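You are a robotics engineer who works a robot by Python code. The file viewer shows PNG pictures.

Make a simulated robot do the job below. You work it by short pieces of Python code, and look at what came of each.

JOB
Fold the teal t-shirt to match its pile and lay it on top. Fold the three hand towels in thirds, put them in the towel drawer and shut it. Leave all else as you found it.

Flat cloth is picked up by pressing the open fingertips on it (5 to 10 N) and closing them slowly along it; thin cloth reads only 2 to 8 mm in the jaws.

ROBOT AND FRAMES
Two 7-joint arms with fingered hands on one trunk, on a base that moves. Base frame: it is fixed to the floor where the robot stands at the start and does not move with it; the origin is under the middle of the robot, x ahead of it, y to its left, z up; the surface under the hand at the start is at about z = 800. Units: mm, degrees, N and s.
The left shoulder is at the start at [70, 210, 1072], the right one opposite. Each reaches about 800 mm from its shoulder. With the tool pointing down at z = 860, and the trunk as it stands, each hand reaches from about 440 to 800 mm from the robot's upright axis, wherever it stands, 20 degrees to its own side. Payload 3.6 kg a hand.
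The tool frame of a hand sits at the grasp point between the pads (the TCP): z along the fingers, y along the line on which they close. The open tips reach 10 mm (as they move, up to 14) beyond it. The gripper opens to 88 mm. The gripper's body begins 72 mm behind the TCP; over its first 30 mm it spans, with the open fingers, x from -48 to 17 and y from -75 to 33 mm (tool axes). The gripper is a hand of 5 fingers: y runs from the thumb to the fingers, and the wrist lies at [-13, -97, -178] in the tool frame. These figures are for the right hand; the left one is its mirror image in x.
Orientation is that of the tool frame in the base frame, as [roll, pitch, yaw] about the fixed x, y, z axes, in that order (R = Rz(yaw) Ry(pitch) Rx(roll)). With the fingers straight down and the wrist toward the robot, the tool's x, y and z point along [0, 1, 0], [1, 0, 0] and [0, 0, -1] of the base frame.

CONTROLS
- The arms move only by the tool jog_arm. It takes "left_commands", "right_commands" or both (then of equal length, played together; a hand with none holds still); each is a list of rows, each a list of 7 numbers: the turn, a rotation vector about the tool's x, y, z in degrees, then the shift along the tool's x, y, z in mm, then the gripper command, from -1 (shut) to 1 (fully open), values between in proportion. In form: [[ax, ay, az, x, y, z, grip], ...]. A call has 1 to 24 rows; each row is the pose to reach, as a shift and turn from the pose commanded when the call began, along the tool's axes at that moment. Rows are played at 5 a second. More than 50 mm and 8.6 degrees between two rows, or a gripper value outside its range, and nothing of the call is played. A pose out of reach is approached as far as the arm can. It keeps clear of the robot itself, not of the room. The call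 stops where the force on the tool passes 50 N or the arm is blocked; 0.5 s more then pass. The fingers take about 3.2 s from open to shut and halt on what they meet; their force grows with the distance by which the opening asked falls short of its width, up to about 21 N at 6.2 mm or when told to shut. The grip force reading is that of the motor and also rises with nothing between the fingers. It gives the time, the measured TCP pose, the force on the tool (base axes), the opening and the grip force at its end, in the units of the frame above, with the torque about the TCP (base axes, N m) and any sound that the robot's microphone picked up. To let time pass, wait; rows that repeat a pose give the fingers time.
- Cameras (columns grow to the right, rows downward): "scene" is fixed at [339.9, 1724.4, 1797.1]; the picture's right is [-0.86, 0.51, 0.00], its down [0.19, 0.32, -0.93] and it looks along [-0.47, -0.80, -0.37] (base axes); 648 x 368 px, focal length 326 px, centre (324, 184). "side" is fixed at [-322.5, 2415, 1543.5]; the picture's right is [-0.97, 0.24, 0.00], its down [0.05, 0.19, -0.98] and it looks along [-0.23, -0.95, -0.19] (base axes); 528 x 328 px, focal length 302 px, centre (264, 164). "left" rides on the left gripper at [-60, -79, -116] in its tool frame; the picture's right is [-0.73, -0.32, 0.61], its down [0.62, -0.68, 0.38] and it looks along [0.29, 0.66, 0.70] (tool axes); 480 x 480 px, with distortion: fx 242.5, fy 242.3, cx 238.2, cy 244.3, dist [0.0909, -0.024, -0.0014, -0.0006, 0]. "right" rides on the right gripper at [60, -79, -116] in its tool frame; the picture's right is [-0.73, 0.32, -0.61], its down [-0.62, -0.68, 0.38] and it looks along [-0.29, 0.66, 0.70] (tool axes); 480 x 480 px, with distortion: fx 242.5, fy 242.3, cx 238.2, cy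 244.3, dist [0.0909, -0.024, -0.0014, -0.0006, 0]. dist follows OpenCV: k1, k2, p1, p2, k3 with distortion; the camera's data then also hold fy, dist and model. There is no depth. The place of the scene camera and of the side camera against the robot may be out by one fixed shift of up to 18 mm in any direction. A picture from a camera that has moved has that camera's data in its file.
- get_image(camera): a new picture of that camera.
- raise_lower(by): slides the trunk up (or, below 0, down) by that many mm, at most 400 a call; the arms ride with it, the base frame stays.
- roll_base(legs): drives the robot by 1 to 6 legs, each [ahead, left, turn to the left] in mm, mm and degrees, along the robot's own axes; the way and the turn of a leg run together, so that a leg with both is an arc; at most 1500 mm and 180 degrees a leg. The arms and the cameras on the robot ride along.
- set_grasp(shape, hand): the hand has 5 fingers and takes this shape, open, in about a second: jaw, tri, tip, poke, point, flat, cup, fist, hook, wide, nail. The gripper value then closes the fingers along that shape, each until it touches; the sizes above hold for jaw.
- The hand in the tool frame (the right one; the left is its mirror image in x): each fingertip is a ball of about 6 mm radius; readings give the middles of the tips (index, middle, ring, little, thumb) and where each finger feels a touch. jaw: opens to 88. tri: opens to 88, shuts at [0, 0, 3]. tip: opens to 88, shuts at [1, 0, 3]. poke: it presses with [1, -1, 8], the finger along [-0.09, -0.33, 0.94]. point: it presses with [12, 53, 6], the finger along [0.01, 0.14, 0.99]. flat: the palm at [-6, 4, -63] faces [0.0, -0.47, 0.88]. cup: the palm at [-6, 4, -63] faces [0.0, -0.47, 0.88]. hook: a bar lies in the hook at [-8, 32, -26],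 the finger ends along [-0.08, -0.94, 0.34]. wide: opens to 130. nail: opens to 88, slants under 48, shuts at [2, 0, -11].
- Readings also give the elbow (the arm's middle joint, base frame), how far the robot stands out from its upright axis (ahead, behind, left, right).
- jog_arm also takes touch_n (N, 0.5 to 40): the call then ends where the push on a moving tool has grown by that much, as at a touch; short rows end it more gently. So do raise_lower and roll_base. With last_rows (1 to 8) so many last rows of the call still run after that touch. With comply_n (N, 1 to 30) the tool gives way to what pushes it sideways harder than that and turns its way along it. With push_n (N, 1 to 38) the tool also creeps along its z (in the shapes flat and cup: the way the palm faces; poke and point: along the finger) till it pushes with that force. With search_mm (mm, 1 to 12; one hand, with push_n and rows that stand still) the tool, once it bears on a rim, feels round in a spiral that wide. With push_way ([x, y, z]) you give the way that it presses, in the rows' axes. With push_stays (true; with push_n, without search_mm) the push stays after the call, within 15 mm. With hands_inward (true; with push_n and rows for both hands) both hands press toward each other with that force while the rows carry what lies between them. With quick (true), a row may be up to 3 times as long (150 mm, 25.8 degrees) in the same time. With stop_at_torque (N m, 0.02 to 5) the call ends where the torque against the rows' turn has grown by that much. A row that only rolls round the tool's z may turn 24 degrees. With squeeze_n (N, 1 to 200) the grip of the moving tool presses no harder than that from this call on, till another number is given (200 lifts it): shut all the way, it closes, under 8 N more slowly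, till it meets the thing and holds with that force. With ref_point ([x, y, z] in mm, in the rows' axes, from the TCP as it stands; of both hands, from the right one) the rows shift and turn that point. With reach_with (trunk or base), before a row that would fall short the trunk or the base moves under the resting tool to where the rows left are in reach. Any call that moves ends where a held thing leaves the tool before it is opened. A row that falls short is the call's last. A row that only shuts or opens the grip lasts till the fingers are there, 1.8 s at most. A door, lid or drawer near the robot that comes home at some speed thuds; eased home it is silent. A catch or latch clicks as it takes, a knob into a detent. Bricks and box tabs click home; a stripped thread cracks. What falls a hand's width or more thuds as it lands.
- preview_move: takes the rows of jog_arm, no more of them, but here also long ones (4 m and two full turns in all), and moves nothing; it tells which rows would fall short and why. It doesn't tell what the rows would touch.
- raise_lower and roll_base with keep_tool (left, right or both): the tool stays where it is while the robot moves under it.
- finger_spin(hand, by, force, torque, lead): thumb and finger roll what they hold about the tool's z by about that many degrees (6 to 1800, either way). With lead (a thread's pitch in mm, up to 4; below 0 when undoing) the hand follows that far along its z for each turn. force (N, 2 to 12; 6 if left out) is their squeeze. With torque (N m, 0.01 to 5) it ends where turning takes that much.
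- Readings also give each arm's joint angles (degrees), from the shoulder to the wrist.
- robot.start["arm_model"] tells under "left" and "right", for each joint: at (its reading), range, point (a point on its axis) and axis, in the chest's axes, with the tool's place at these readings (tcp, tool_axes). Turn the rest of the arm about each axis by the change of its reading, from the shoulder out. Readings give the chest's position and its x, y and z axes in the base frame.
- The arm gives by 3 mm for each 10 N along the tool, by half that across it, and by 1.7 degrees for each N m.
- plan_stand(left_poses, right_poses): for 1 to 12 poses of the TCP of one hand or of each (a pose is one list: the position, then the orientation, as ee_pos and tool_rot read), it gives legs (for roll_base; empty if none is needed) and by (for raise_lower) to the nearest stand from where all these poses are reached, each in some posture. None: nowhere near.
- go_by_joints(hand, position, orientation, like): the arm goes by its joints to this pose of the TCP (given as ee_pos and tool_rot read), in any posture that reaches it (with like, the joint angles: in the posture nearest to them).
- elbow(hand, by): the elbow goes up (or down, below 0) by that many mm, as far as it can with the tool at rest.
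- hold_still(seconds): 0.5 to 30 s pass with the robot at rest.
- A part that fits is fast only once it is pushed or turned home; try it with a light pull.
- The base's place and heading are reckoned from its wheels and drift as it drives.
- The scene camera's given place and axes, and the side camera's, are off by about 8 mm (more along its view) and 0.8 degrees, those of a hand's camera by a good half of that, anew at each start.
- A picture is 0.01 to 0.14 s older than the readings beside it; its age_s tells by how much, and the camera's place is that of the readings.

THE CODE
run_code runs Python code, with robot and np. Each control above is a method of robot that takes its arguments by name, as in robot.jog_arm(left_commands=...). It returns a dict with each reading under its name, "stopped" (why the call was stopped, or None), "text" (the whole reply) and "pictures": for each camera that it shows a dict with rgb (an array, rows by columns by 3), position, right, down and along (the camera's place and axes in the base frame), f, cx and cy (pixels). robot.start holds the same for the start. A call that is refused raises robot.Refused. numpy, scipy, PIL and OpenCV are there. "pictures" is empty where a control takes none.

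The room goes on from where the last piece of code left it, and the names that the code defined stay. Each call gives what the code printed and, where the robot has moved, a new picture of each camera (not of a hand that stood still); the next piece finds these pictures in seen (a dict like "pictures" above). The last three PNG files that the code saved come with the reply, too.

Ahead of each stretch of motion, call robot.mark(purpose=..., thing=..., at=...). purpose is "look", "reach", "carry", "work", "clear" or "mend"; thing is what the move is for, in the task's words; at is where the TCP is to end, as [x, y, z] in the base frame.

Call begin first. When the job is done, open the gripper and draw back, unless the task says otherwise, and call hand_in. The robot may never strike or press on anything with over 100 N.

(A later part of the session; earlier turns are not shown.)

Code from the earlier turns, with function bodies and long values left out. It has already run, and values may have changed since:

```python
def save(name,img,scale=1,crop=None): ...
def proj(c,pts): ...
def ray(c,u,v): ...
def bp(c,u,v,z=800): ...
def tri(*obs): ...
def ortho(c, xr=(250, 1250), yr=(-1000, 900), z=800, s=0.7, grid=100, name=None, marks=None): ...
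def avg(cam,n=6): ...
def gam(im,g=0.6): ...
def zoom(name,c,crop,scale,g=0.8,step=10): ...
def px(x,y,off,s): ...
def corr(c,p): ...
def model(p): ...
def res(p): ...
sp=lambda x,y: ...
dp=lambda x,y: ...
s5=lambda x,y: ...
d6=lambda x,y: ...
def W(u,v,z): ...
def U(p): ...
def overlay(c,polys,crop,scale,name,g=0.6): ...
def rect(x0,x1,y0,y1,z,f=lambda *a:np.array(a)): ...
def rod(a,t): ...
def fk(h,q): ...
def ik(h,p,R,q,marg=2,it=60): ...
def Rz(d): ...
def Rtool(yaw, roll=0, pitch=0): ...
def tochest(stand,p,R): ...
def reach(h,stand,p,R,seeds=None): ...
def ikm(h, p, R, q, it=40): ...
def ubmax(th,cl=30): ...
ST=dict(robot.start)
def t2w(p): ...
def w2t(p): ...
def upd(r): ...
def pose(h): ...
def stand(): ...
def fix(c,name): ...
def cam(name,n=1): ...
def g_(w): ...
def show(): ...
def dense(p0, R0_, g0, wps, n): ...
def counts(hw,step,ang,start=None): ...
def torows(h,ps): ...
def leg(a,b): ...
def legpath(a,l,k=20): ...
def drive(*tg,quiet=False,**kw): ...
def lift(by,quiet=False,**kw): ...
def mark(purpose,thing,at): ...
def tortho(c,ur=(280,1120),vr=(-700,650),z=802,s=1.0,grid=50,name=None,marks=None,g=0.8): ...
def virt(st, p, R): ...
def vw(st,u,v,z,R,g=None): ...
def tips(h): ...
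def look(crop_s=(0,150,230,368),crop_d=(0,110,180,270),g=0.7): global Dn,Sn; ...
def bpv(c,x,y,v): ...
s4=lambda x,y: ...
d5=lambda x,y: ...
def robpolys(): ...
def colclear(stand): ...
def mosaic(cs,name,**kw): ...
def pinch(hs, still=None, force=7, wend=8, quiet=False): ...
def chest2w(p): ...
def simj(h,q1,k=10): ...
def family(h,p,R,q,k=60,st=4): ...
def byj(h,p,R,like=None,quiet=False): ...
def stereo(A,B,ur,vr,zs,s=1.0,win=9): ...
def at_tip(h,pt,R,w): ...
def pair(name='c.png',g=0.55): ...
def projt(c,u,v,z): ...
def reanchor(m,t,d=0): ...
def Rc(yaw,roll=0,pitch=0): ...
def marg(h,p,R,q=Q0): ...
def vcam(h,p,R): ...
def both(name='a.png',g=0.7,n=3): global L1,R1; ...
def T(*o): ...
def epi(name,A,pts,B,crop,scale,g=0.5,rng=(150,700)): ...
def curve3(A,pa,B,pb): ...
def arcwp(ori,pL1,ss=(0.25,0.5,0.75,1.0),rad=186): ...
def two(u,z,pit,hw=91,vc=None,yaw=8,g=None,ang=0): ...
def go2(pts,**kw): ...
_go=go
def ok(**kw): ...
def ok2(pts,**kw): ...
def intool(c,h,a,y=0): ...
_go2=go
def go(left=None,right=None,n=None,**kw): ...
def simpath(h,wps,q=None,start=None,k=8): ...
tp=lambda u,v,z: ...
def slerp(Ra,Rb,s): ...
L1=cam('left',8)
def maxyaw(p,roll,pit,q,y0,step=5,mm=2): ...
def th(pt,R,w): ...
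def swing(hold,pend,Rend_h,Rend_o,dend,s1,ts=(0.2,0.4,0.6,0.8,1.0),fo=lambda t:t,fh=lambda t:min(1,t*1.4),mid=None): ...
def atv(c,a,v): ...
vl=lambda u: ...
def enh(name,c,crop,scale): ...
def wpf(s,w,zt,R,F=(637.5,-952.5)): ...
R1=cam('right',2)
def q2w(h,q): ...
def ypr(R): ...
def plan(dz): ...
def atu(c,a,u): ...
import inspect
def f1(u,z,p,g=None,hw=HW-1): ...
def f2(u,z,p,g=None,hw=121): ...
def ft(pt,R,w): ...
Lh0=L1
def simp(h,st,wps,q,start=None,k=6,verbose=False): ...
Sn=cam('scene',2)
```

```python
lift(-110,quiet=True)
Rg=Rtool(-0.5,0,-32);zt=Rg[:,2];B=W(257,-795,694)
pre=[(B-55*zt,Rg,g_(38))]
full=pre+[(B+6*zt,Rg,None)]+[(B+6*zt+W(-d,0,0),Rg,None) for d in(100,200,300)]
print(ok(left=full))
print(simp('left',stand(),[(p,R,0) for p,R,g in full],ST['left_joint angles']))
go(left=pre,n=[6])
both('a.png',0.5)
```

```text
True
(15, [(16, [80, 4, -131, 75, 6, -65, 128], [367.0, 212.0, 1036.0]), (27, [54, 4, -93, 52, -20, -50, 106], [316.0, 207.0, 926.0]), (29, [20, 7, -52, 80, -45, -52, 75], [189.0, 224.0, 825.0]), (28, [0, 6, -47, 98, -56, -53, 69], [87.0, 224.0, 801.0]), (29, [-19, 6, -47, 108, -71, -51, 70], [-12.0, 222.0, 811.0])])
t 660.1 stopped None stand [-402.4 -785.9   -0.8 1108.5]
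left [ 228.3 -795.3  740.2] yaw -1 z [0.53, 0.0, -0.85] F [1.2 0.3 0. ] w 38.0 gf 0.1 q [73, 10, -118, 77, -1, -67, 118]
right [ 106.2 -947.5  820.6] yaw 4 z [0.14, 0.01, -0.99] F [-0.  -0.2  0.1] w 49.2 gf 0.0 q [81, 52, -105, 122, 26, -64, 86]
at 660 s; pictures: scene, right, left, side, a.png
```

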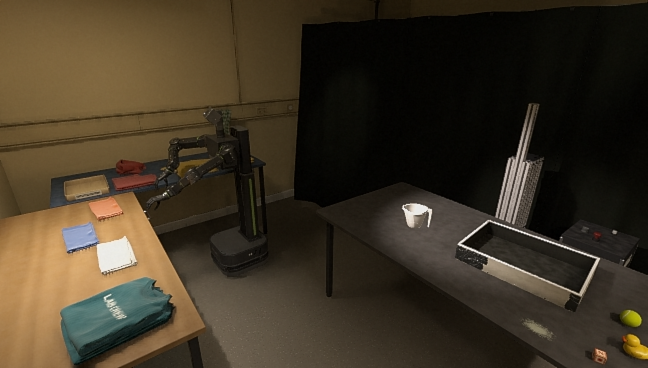

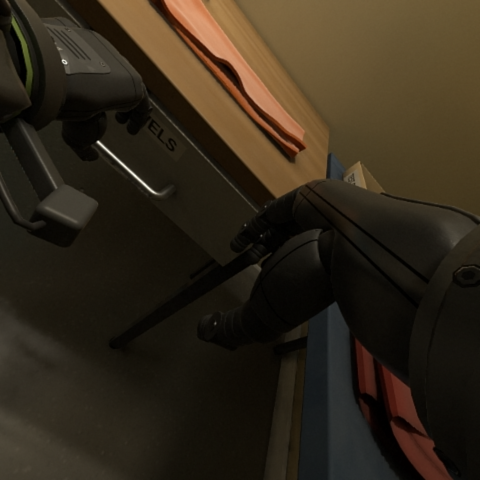

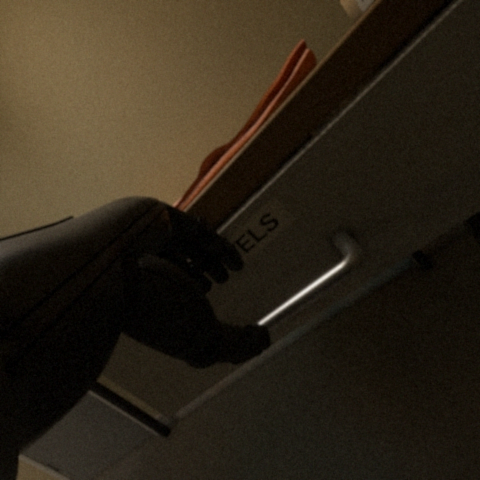

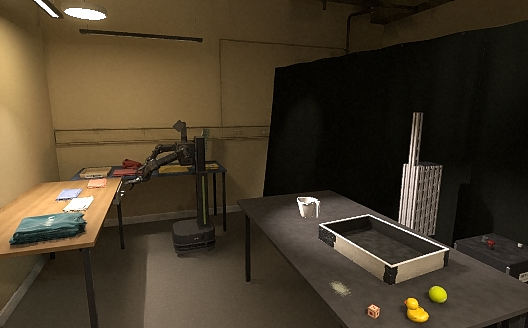

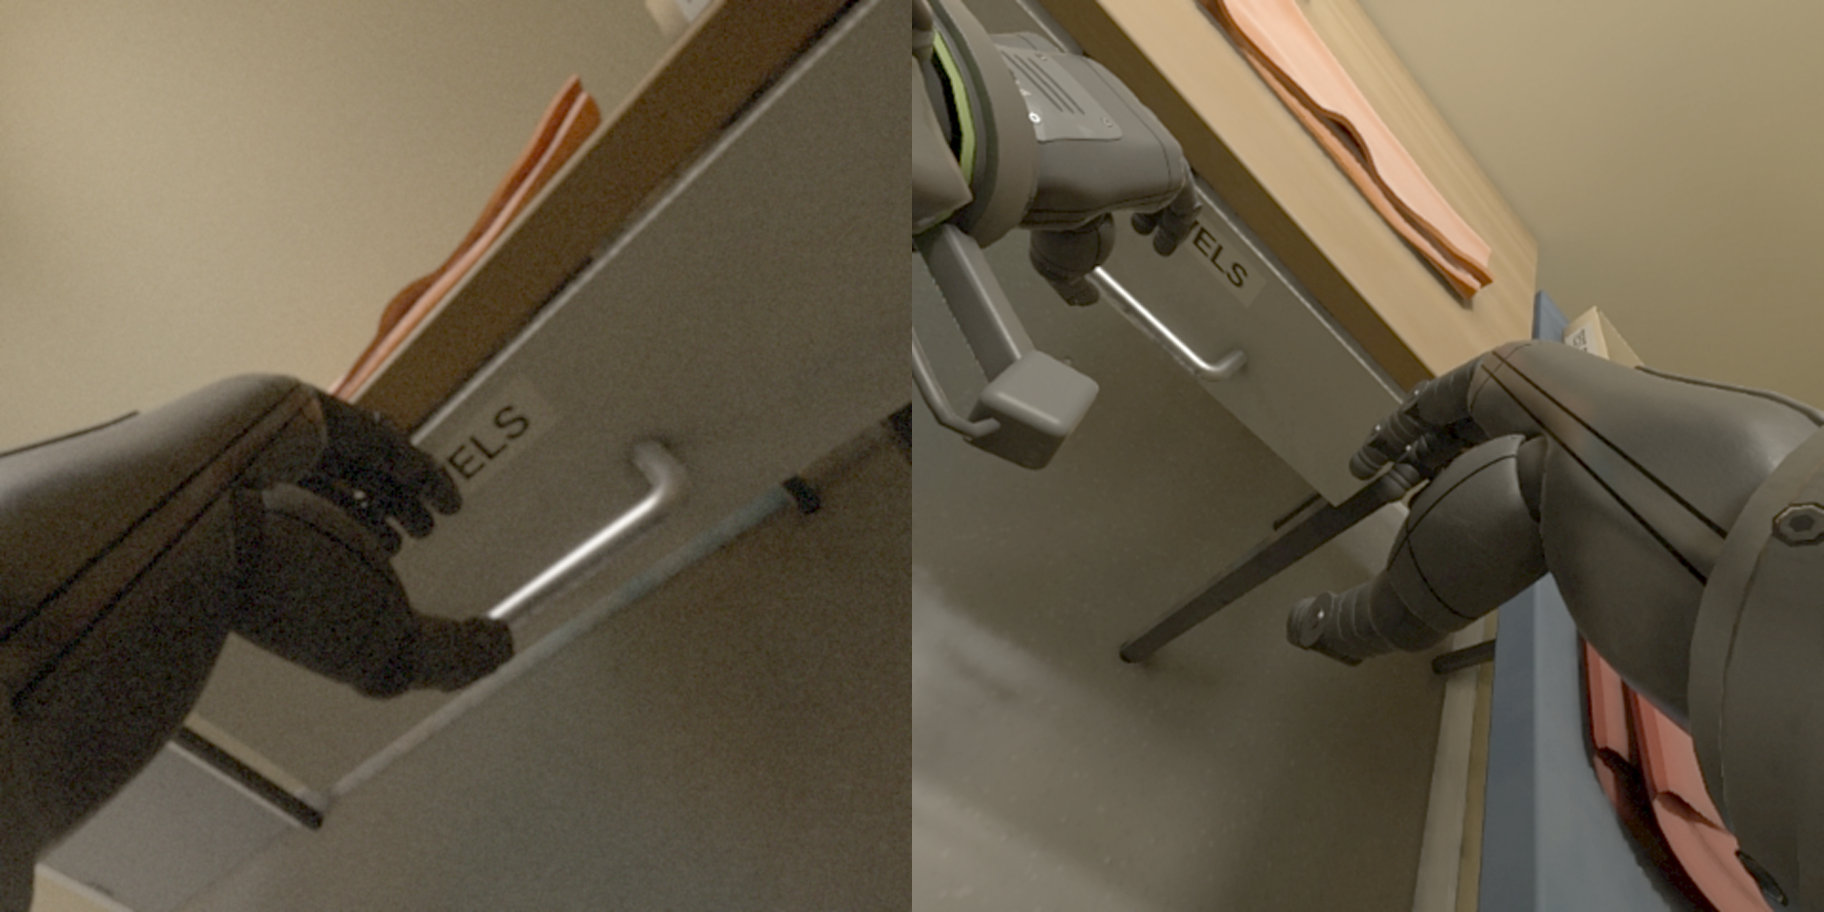

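```python
curve3(L1,[(270,322),(300,299),(335,273)],R1,[(97,144),(125,170),(152,193)])
curve3(L1,[(270,322),(300,299),(335,273)],Lh0,[(415,425),(479,399),(540,372)])
print([atu(L1,p,257).tolist() for p in[(270,322),(300,299),(335,273)]])
print(T((L1,343,241),(R1,172,188)))
```

```text
(270, 322) [102. 148.] [ 265. -778.  688.] 0.1
(300, 299) [123. 169.] [ 257. -812.  694.] 0.0
(335, 273) [145. 187.] [ 258. -843.  694.] 0.0
(270, 322) [472. 402.] [ 257. -782.  693.] 0.1
(300, 299) [511. 385.] [ 258. -812.  694.] 0.1
(335, 273) [540. 372.] [ 258. -838.  693.] 4.8
[[257.0, -782.0, 694.0], [257.0, -812.0, 694.0], [257.0, -843.0, 695.0]]
(array([ 310.6, -862.8,  680.9]), array([0.1, 0.1]))
at 660 s; pictures: none, as the robot has not moved
```

```python
B=W(257,-795,693)
go(left=[(B+5*zt,Rg,g_(36)),(None,None,-1),(None,None,-1)],n=[5,2,1],touch_n=10)
both('a.png',0.5)
print({k:v for k,v in ST.items() if 'touch' in k or 'left_t' in k})
```

```text
t 665.9 stopped None stand [-402.4 -785.9   -0.8 1108.5]
left [ 261.5 -795.   687.3] yaw -1 z [0.53, -0.01, -0.85] F [ 4.  -0.2 -0.3] w 0.0 gf 21.1 q [64, 3, -116, 55, -7, -55, 120]
right [ 106.7 -947.7  820.3] yaw 4 z [0.14, 0.01, -0.99] F [-0.1 -0.5  0.1] w 49.2 gf 0.0 q [81, 52, -105, 122, 26, -64, 86]
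{'left_tool_rot': [147.9, 0.0, 95.0], 'left_touch': [[-4.7, 4.1, -10.3], [9.2, 1.0, -4.1], [23.1, 1.5, -4.9], [35.9, 3.8, -9.6], [-0.4, -6.8, -6.9]], 'right_touch': [[8.2, 12.4, 9.2], [-7.2, 11.2, 9.1], None, None, None]}
at 666 s; pictures: scene, left, side, a.png
```

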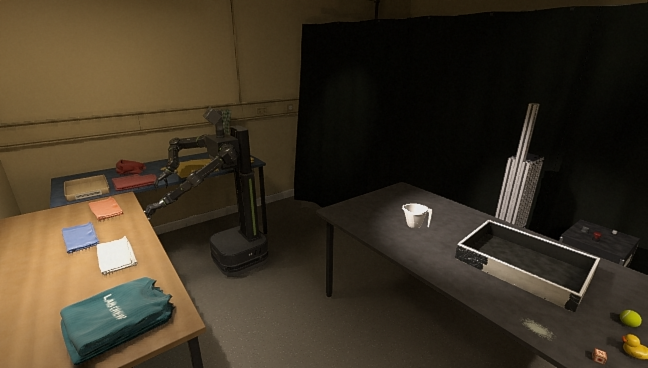

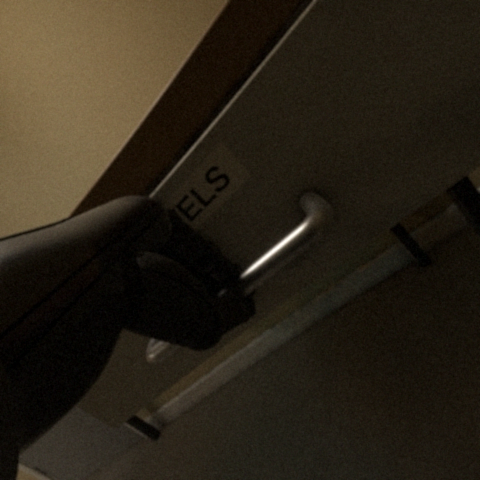

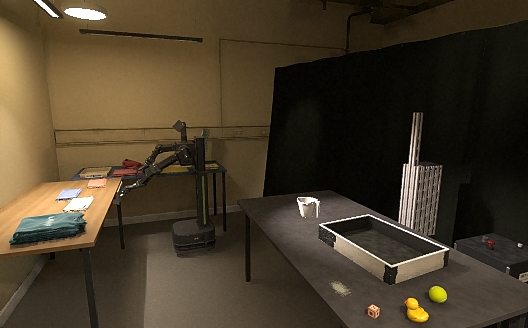

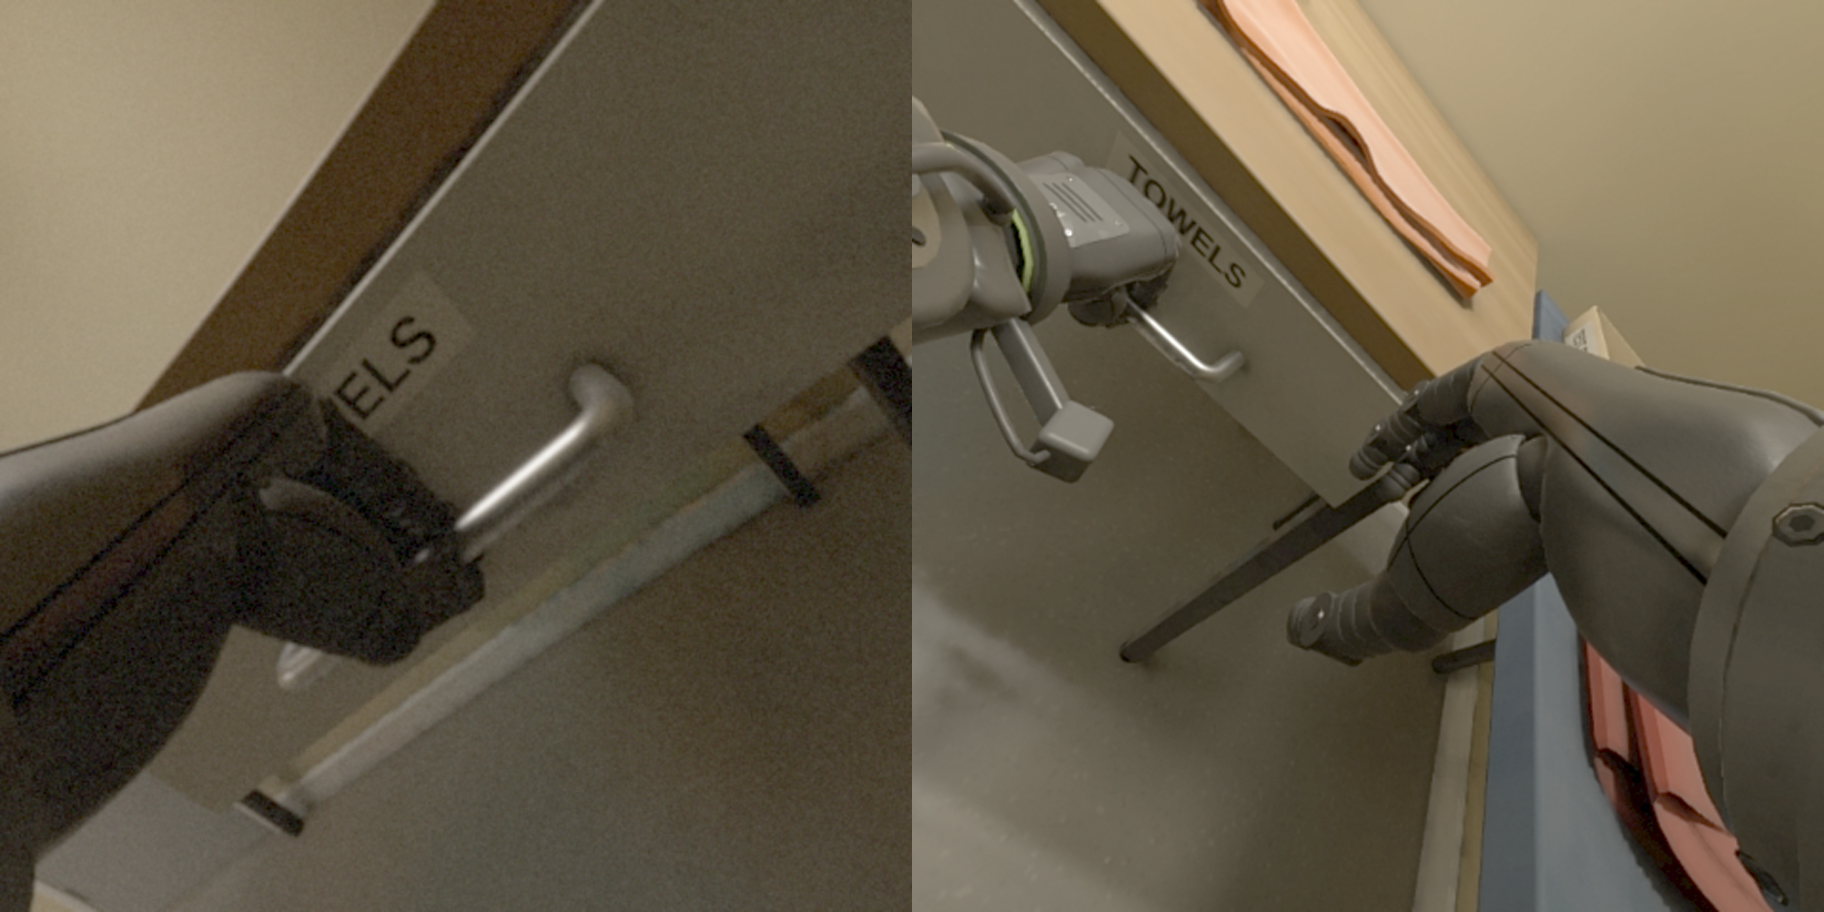

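```python
p0,R0_=pose('left');dd=W(-np.cos(np.radians(-0.5)),-np.sin(np.radians(-0.5)),0)
mark('work','towel drawer',p0+dd*280)
go(left=[(p0+dd*12,None,None),(p0+dd*150,None,None),(p0+dd*162,None,None)],n=[2,8,1],comply_n=8)
both('a.png',0.5)
```

```text
t 668.6 stopped None stand [-402.4 -785.8   -0.8 1108.5]
left [ 100.2 -790.9  686.9] yaw -0 z [0.53, -0.0, -0.85] F [ 5.3  5.3 -0.4] w 0.0 gf 20.6 q [49, 18, -104, 94, -24, -82, 109]
right [ 106.5 -946.9  820.5] yaw 4 z [0.14, 0.01, -0.99] F [-0.1 -0.4  0.2] w 49.2 gf 0.1 q [81, 52, -105, 122, 26, -64, 86]
at 669 s; pictures: scene, left, side, a.png
```

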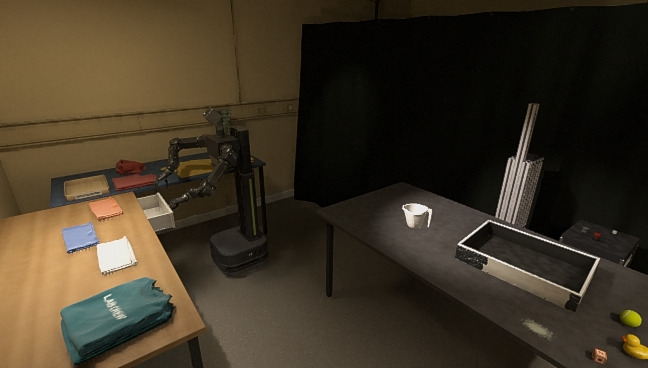

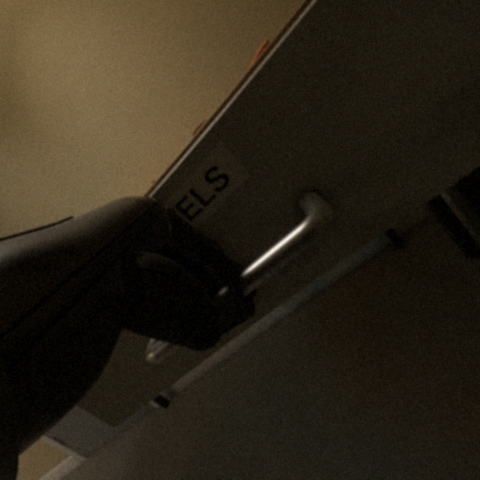

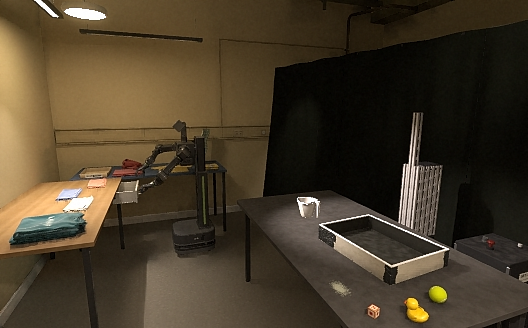

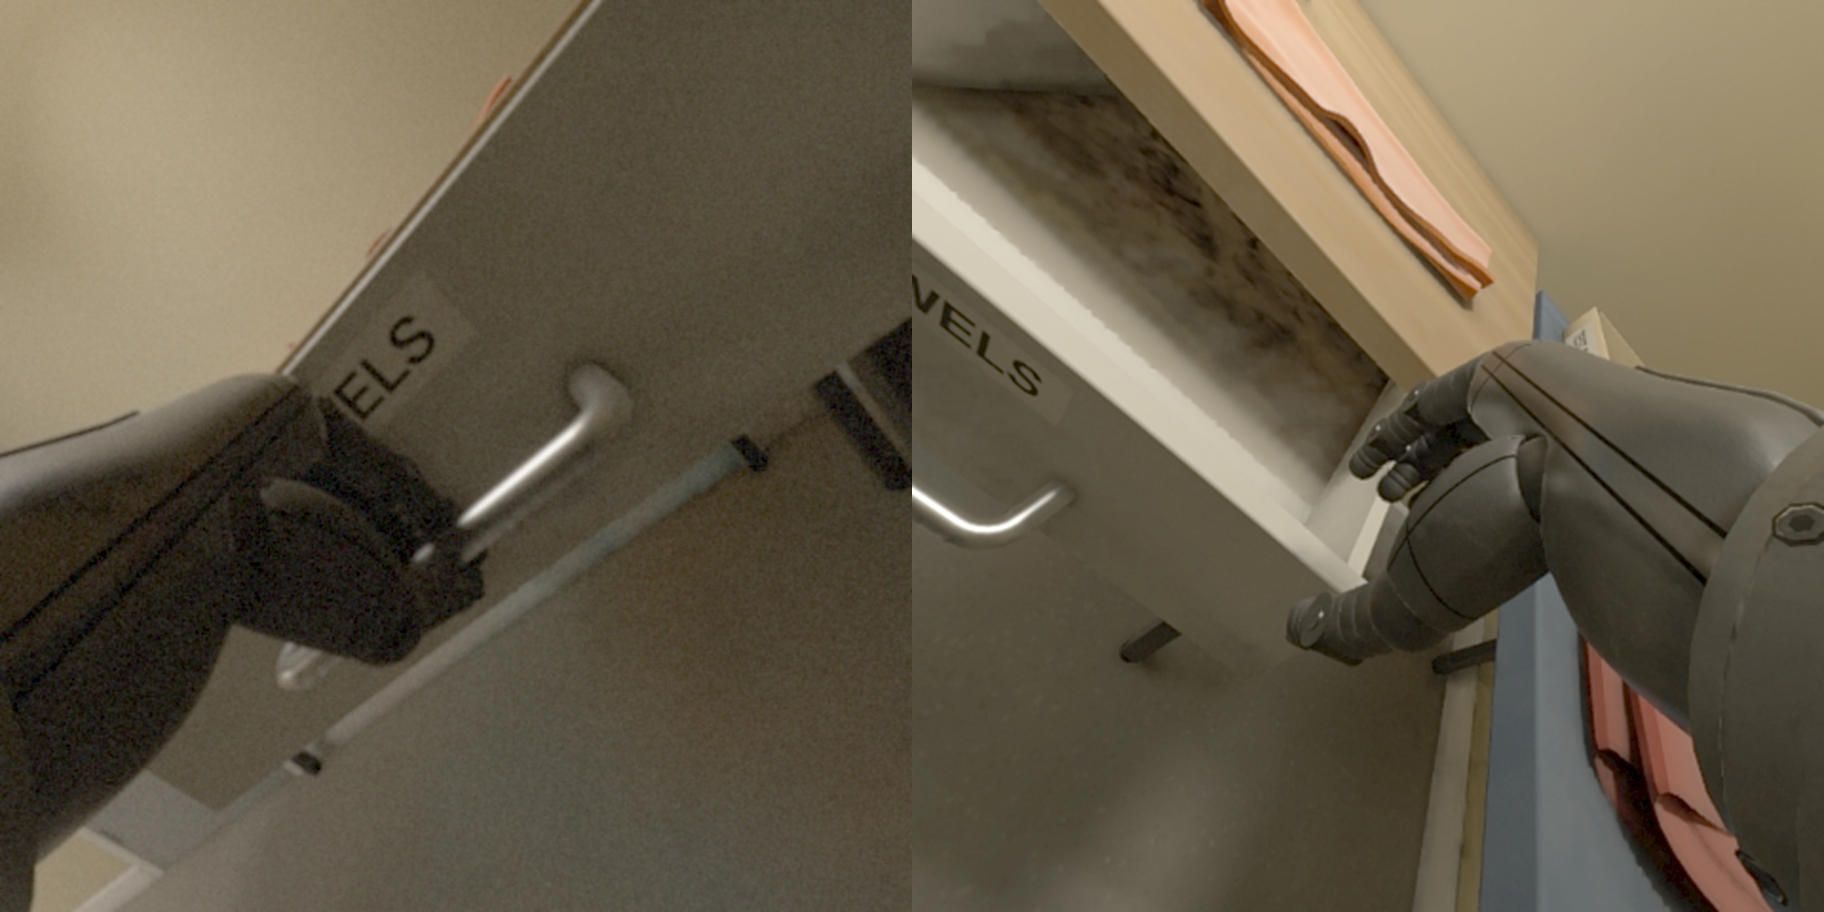

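```python
p1,R1_=pose('left');dd=W(-np.cos(np.radians(-2)),-np.sin(np.radians(-2)),0)
wp=[(p1+dd*140+W(0,1.5,0),None,None)]
print(ok(left=wp))
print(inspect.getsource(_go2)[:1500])
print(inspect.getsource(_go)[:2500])
```

```text
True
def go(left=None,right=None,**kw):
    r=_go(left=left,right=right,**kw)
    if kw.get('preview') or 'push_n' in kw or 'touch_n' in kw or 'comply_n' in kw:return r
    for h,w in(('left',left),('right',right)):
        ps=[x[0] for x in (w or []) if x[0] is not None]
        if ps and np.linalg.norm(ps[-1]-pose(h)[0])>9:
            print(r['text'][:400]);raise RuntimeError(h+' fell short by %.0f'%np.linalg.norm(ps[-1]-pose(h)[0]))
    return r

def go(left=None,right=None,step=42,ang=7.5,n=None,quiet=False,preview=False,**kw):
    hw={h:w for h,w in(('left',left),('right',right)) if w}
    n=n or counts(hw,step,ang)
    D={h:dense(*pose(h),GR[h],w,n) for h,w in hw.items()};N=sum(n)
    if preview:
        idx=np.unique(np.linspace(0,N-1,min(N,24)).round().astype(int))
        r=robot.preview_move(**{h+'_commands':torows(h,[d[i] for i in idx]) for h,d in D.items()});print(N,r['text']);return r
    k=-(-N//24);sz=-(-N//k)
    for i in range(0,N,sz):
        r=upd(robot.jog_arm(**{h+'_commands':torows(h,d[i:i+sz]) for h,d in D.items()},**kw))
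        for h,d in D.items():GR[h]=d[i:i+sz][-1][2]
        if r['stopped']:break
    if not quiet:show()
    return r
at 669 s; pictures: scene, side
```

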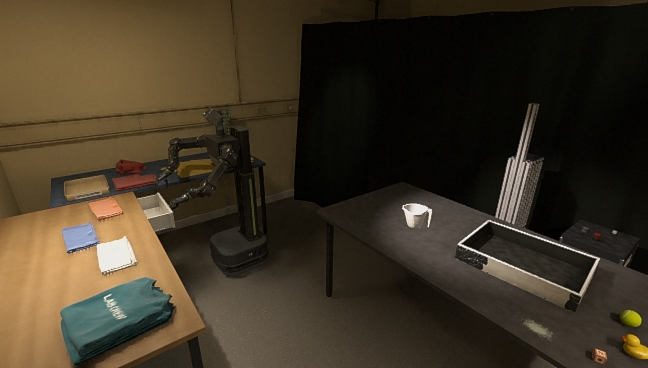

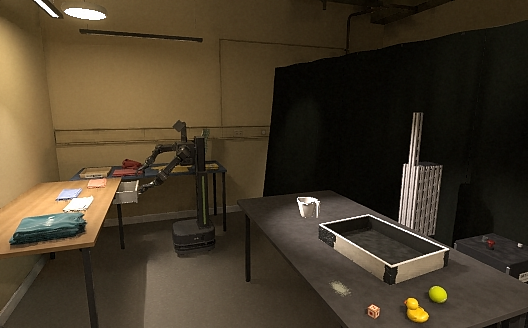

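```python
r=go(left=wp,n=[12],comply_n=8,touch_n=14)
print(r['text'][:400])
both('a.png',0.5)
look(crop_s=(100,160,260,280),crop_d=(90,140,200,230))
both('c.png',0.5)
```

```text
t 674.8 stopped None stand [-402.4 -785.9   -0.8 1108.5]
left [ -40.1 -786.4  686.8] yaw -1 z [0.53, -0.01, -0.85] F [ 5.5 -1.8 -1.4] w 0.0 gf 20.3 q [11, 23, -82, 110, -55, -82, 89]
right [ 106.6 -947.5  820.2] yaw 4 z [0.14, 0.01, -0.99] F [-0.4 -0.2  0.2] w 49.2 gf 0.0 q [81, 52, -105, 122, 26, -64, 86]
t: 674.8
left_ee_pos: [43.5, -789.9, 686.8]
left_tool_rot: [147.8, 0.2, 94.9]
left_force: [5.7, -1.2, -1.4]
left_moment: [0.01, 0.13, -0.13]
left_gripper_width: 0.0
left_gripper_force: 20.3
left_shape: jaw
left_fingertips: [[-5.3, 1.8, 3.6], [10.8, -1.0, 1.7], [23.0, 3.3, 0.6], [36.4, 7.6, -10.8], [-0.6, -7.3, 0.8]]
left_touch: [[-5.8, 4.0, -9.1], [8.9, 0.8, -3.6], [22.9, 2.7, -4.8], [36.7, 4.9, -
at 675 s; pictures: scene, left, side, a.png, b.png, c.png
```

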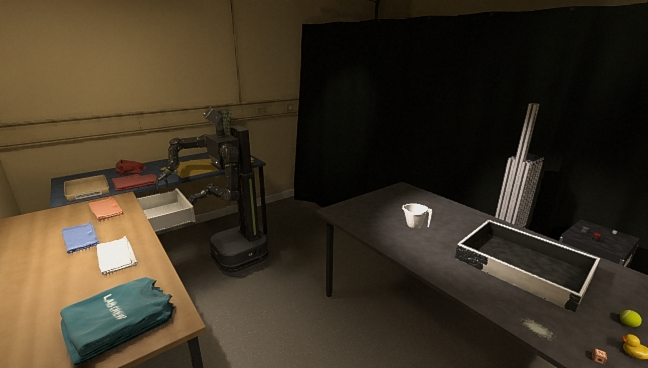

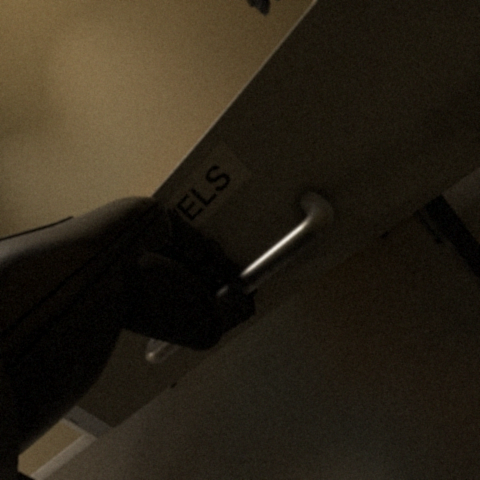

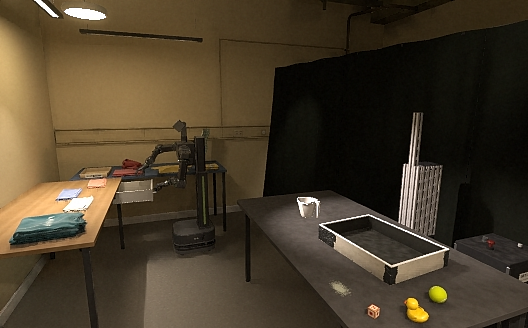

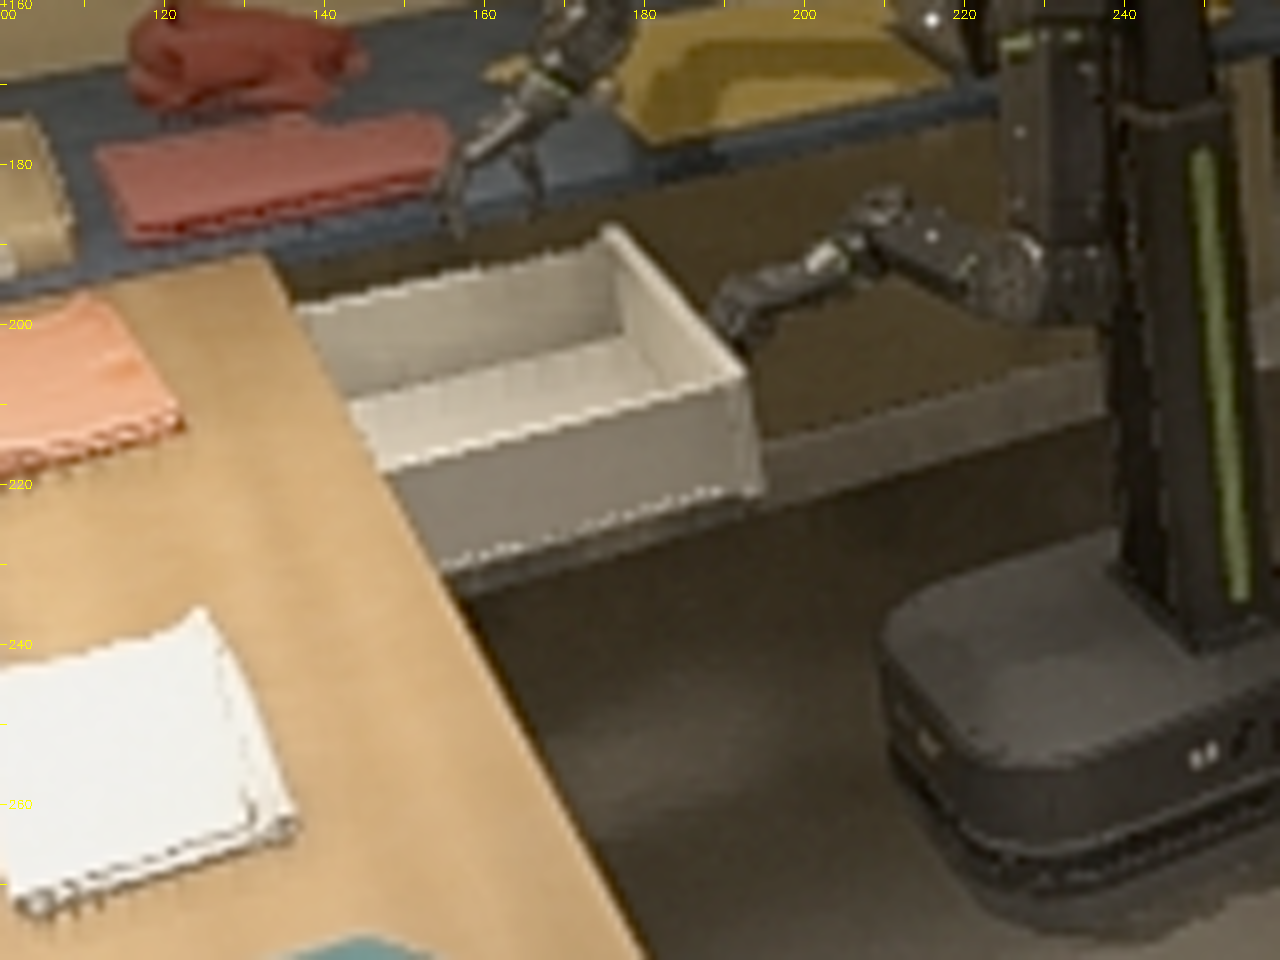

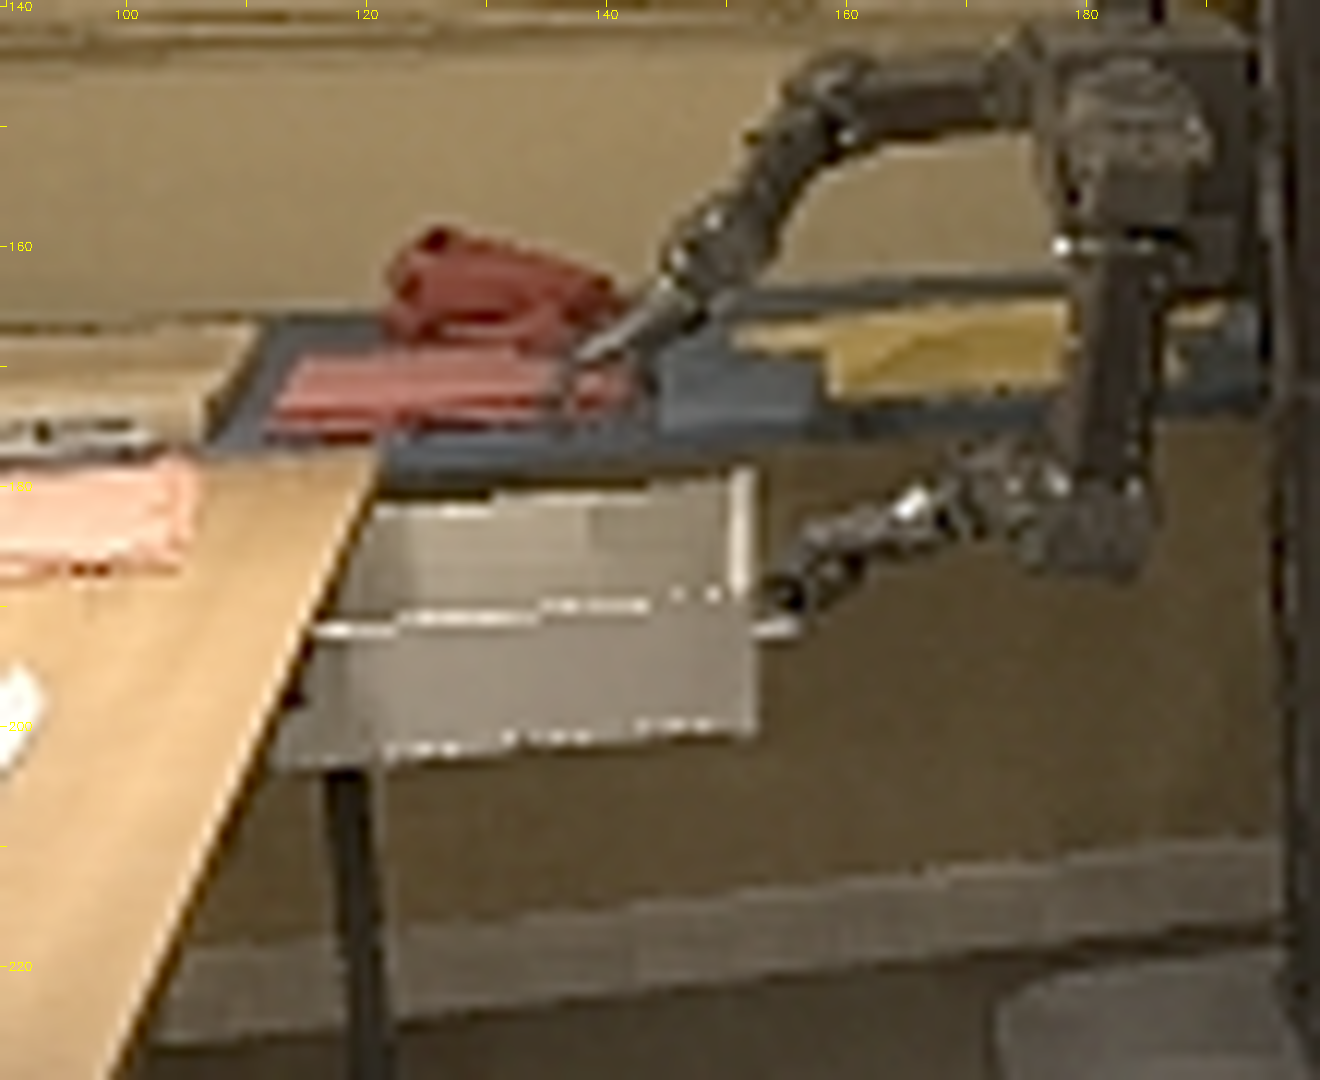

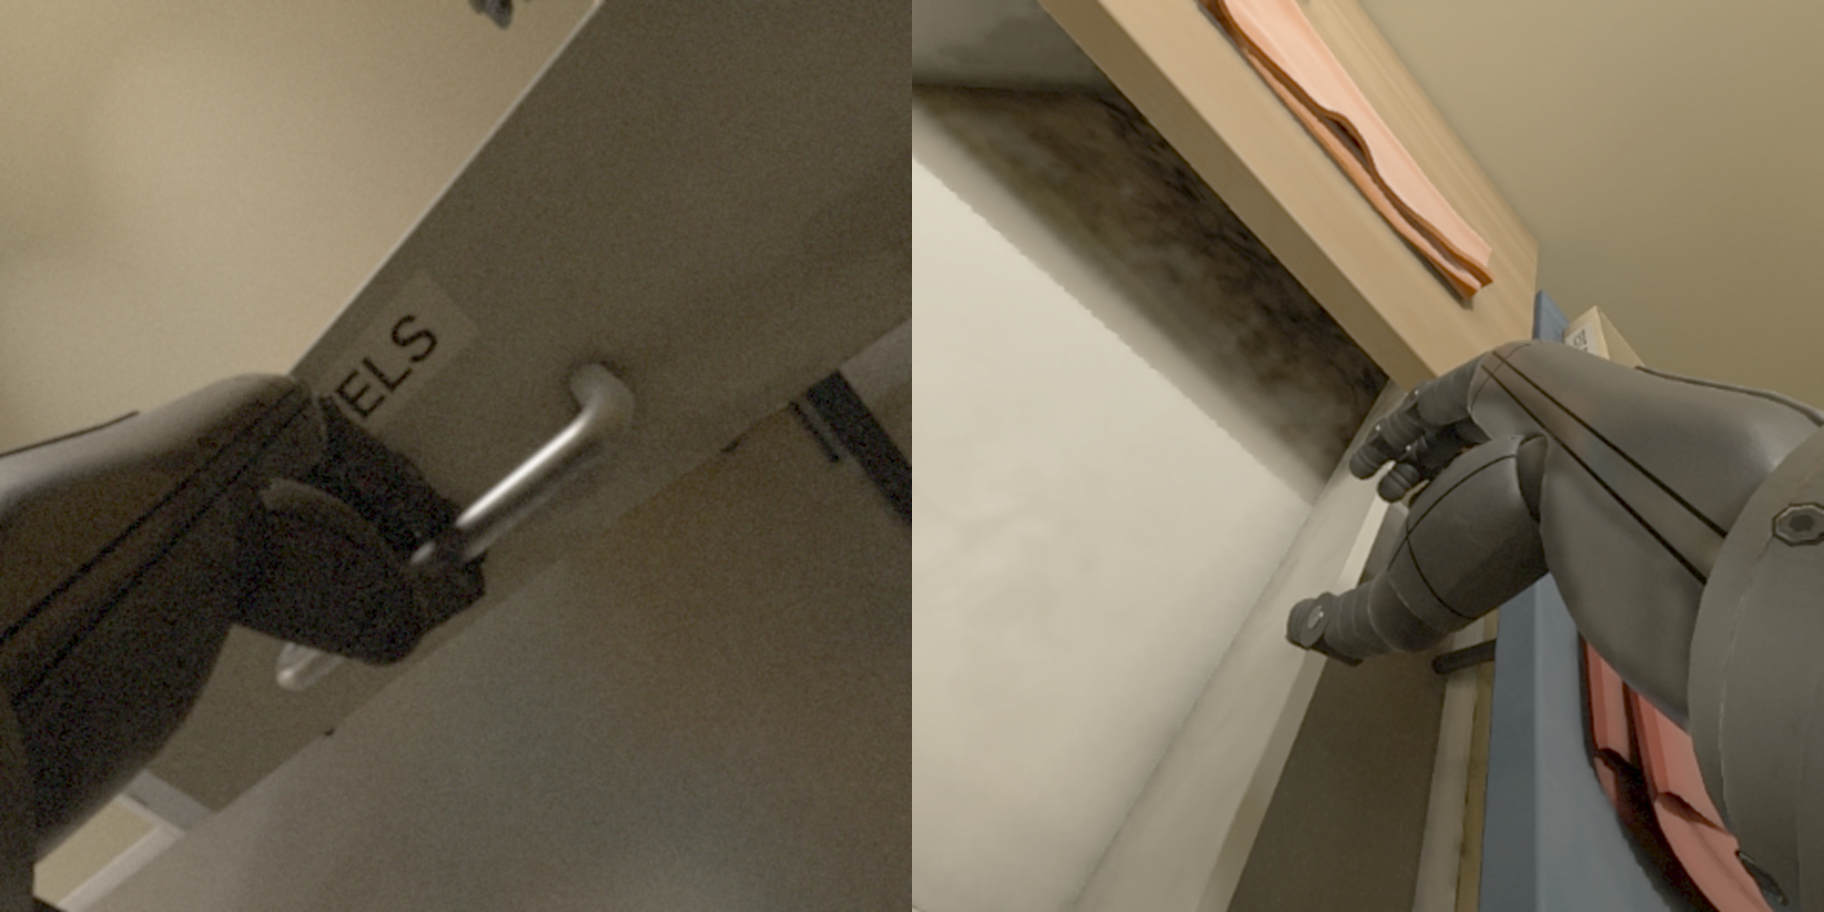

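```python
print('inner',[U(bp(Sn,*p,645)).round().tolist() for p in[(177.5,201.5),(143,209.5)]],'top',[U(bp(Sn,*p,762)).round().tolist() for p in[(175.5,188),(192.3,205.5),(147,218.5),(137,198.5)]])
print('R floor right',[U(bp(R1,*p,645)).round().tolist() for p in[(210,265),(130,400),(85,479)]],'left',[U(bp(R1,*p,645)).round().tolist() for p in[(0,44),(100,50)]],'right top',[U(bp(R1,*p,755)).round().tolist() for p in[(241,265),(190,365),(148,479)]])
p2,R2=pose('left');z2=R2[:,2];Rp=Rtool(0,0,-10)
wl=[(None,None,g_(34)),(p2-42*z2,None,g_(38)),(W(-55,-765,800),Rtool(-3,0,-32),g_(44)),(W(40,-725,870),Rtool(-2,0,-25),g_(54)),(W(235,-712,880),Rp,g_(60))]
pr_,Rr_=pose('right')
wr=[(None,None,None),(None,None,None),(pr_+W(5,0,15),None,g_(52)),(W(150,-935,865),Rtool(2,0,-9),g_(56)),(W(245,-925,880),Rp,g_(60))]
print(ok(left=wl,right=wr))
```

```text
inner [[19.0, -1019.0, 645.0], [276.0, -1025.0, 645.0]] top [[14.0, -1028.0, 762.0], [4.0, -609.0, 762.0], [307.0, -586.0, 762.0], [303.0, -985.0, 762.0]]
R floor right [[276.0, -985.0, 645.0], [76.0, -982.0, 645.0], [22.0, -983.0, 645.0]] left [[333.0, -593.0, 645.0], [512.0, -597.0, 645.0]] right top [[200.0, -982.0, 755.0], [83.0, -974.0, 755.0], [25.0, -979.0, 755.0]]
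left hand would fall short: row 9, 10, 11, 12 (row 9: the arm would meet the robot's body; short by 24.0 mm and 2.0 degrees; another posture of the arm reaches the last pose; with reach_with the robot looks for a place from which the rows are in reach)
False
at 675 s; pictures: scene, side
```

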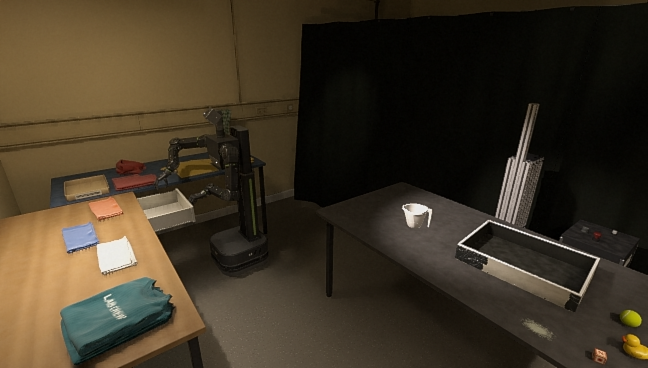

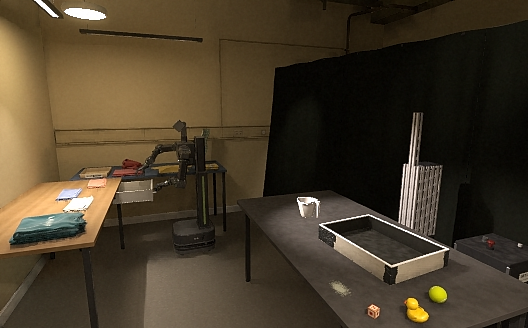

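```python
wl=[(None,None,g_(34)),(p2-42*z2,Rtool(-1,0,-36),g_(38)),(W(-50,-740,800),Rtool(-3,0,-52),g_(44)),(W(70,-700,860),Rtool(-2,0,-45),g_(54)),(W(235,-712,880),Rp,g_(60))]
print(ok(left=wl,right=wr))
print(simp('left',stand(),[(p if p is not None else p2,R if R is not None else R2,0) for p,R,g in wl],ST['left_joint angles']))
```

```text
left hand would fall short: row 14 (row 14: the arm would meet the robot's body; short by 14.0 mm and 3.0 degrees; another posture of the arm reaches the last pose; with reach_with the robot looks for a place from which the rows are in reach)
False
(1, [(31, [-19, 8, -47, 109, -70, -50, 71], [-12.0, 232.0, 811.0]), (28, [-25, 8, -48, 116, -77, -50, 70], [-41.0, 233.0, 821.0]), (17, [-29, 16, -43, 127, -91, -42, 81], [-56.0, 276.0, 834.0]), (13, [-8, 11, -29, 131, -39, -48, 39], [50.0, 256.0, 804.0]), (1, [35, -17, -4, 90, -18, -80, 4], [261.0, 120.0, 887.0])])
at 675 s; pictures: scene, side
```

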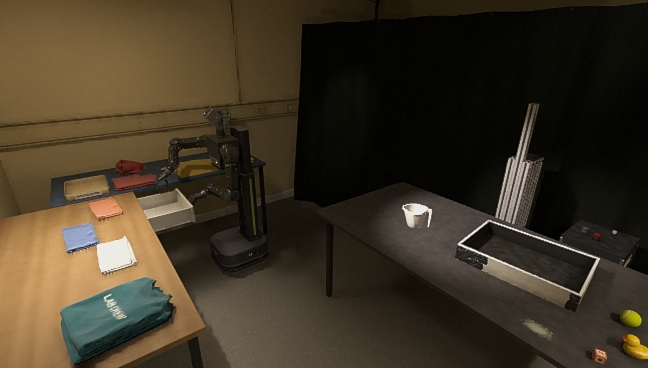

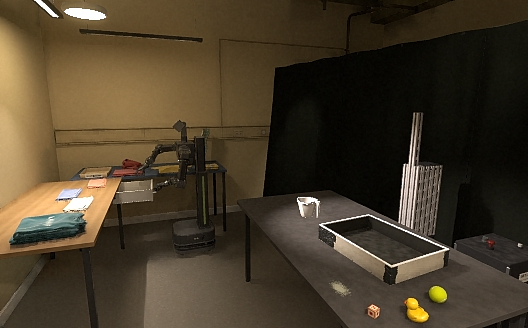

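```python
for mid in [(W(200,-690,875),Rtool(-5,0,-36)),(W(220,-700,875),Rtool(-12,0,-34)),(W(200,-680,875),Rtool(-20,0,-34))]:
    wl=[(None,None,g_(34)),(p2-42*z2,Rtool(-1,0,-36),g_(38)),(W(-50,-740,800),Rtool(-3,0,-50),g_(44)),(W(70,-700,860),Rtool(-5,0,-45),g_(52)),(*mid,g_(58)),(W(275,-712,885),Rp,g_(60))]
    print(ok(left=wl))
```

```text
True
True
True
at 675 s; pictures: scene, side
```

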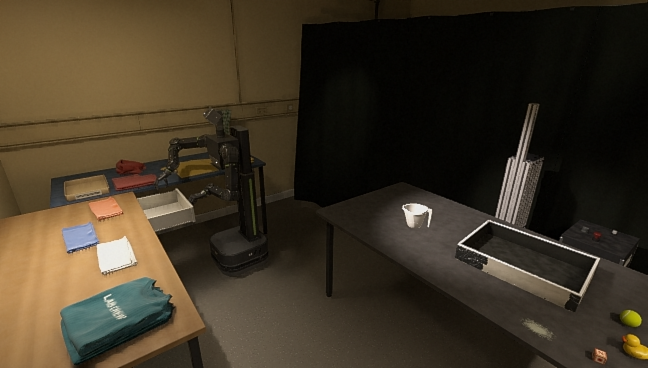

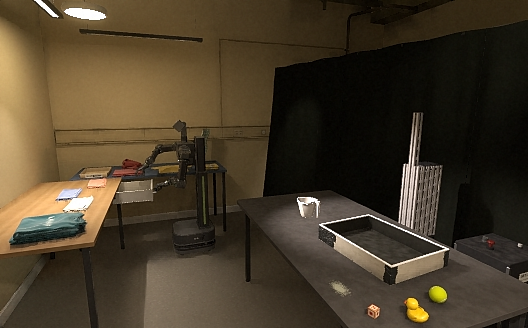

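```python
mark('clear','towel drawer handle',W(-64,-786,722))
go(left=[(None,None,g_(34))],n=[1],quiet=True)
wl=[(p2-42*z2,Rtool(-1,0,-36),g_(38)),(W(-50,-740,800),Rtool(-3,0,-50),g_(44)),(W(70,-700,860),Rtool(-5,0,-45),g_(52)),(W(200,-690,875),Rtool(-5,0,-36),g_(58)),(W(275,-712,885),Rp,g_(60))]
wr=[(None,None,None),(pr_+W(5,0,15),None,g_(52)),(W(150,-940,865),Rtool(2,0,-9),g_(56)),(W(230,-930,880),Rp,g_(60)),(W(285,-925,885),Rp,g_(60))]
print(ok(left=wl,right=wr))
mark('reach','orange hand towel',W(440,-815,812))
go(left=wl,right=wr,n=[3,3,4,4,5])
both('a.png',0.6)
print(U(t2w(ST['left_elbow'])),U(t2w(ST['right_elbow'])))
```

```text
True
t 681.6 stopped None stand [-402.4 -785.9   -0.8 1108.8]
left [ 274.4 -712.   885. ] yaw 0 z [0.17, -0.0, -0.99] F [-0.1  0.1  0.6] w 60.2 gf 0.1 q [54, 14, -43, 81, 15, -78, 40]
right [ 284.5 -924.7  885.4] yaw -0 z [0.17, -0.0, -0.99] F [-0.5 -0.1 -0.1] w 59.6 gf 0.0 q [88, 30, -99, 80, 47, -54, 67]
[ -69.6 -526.4  948. ] [  -56.2 -1132.6  1096. ]
at 682 s; pictures: scene, right, left, side, a.png
```

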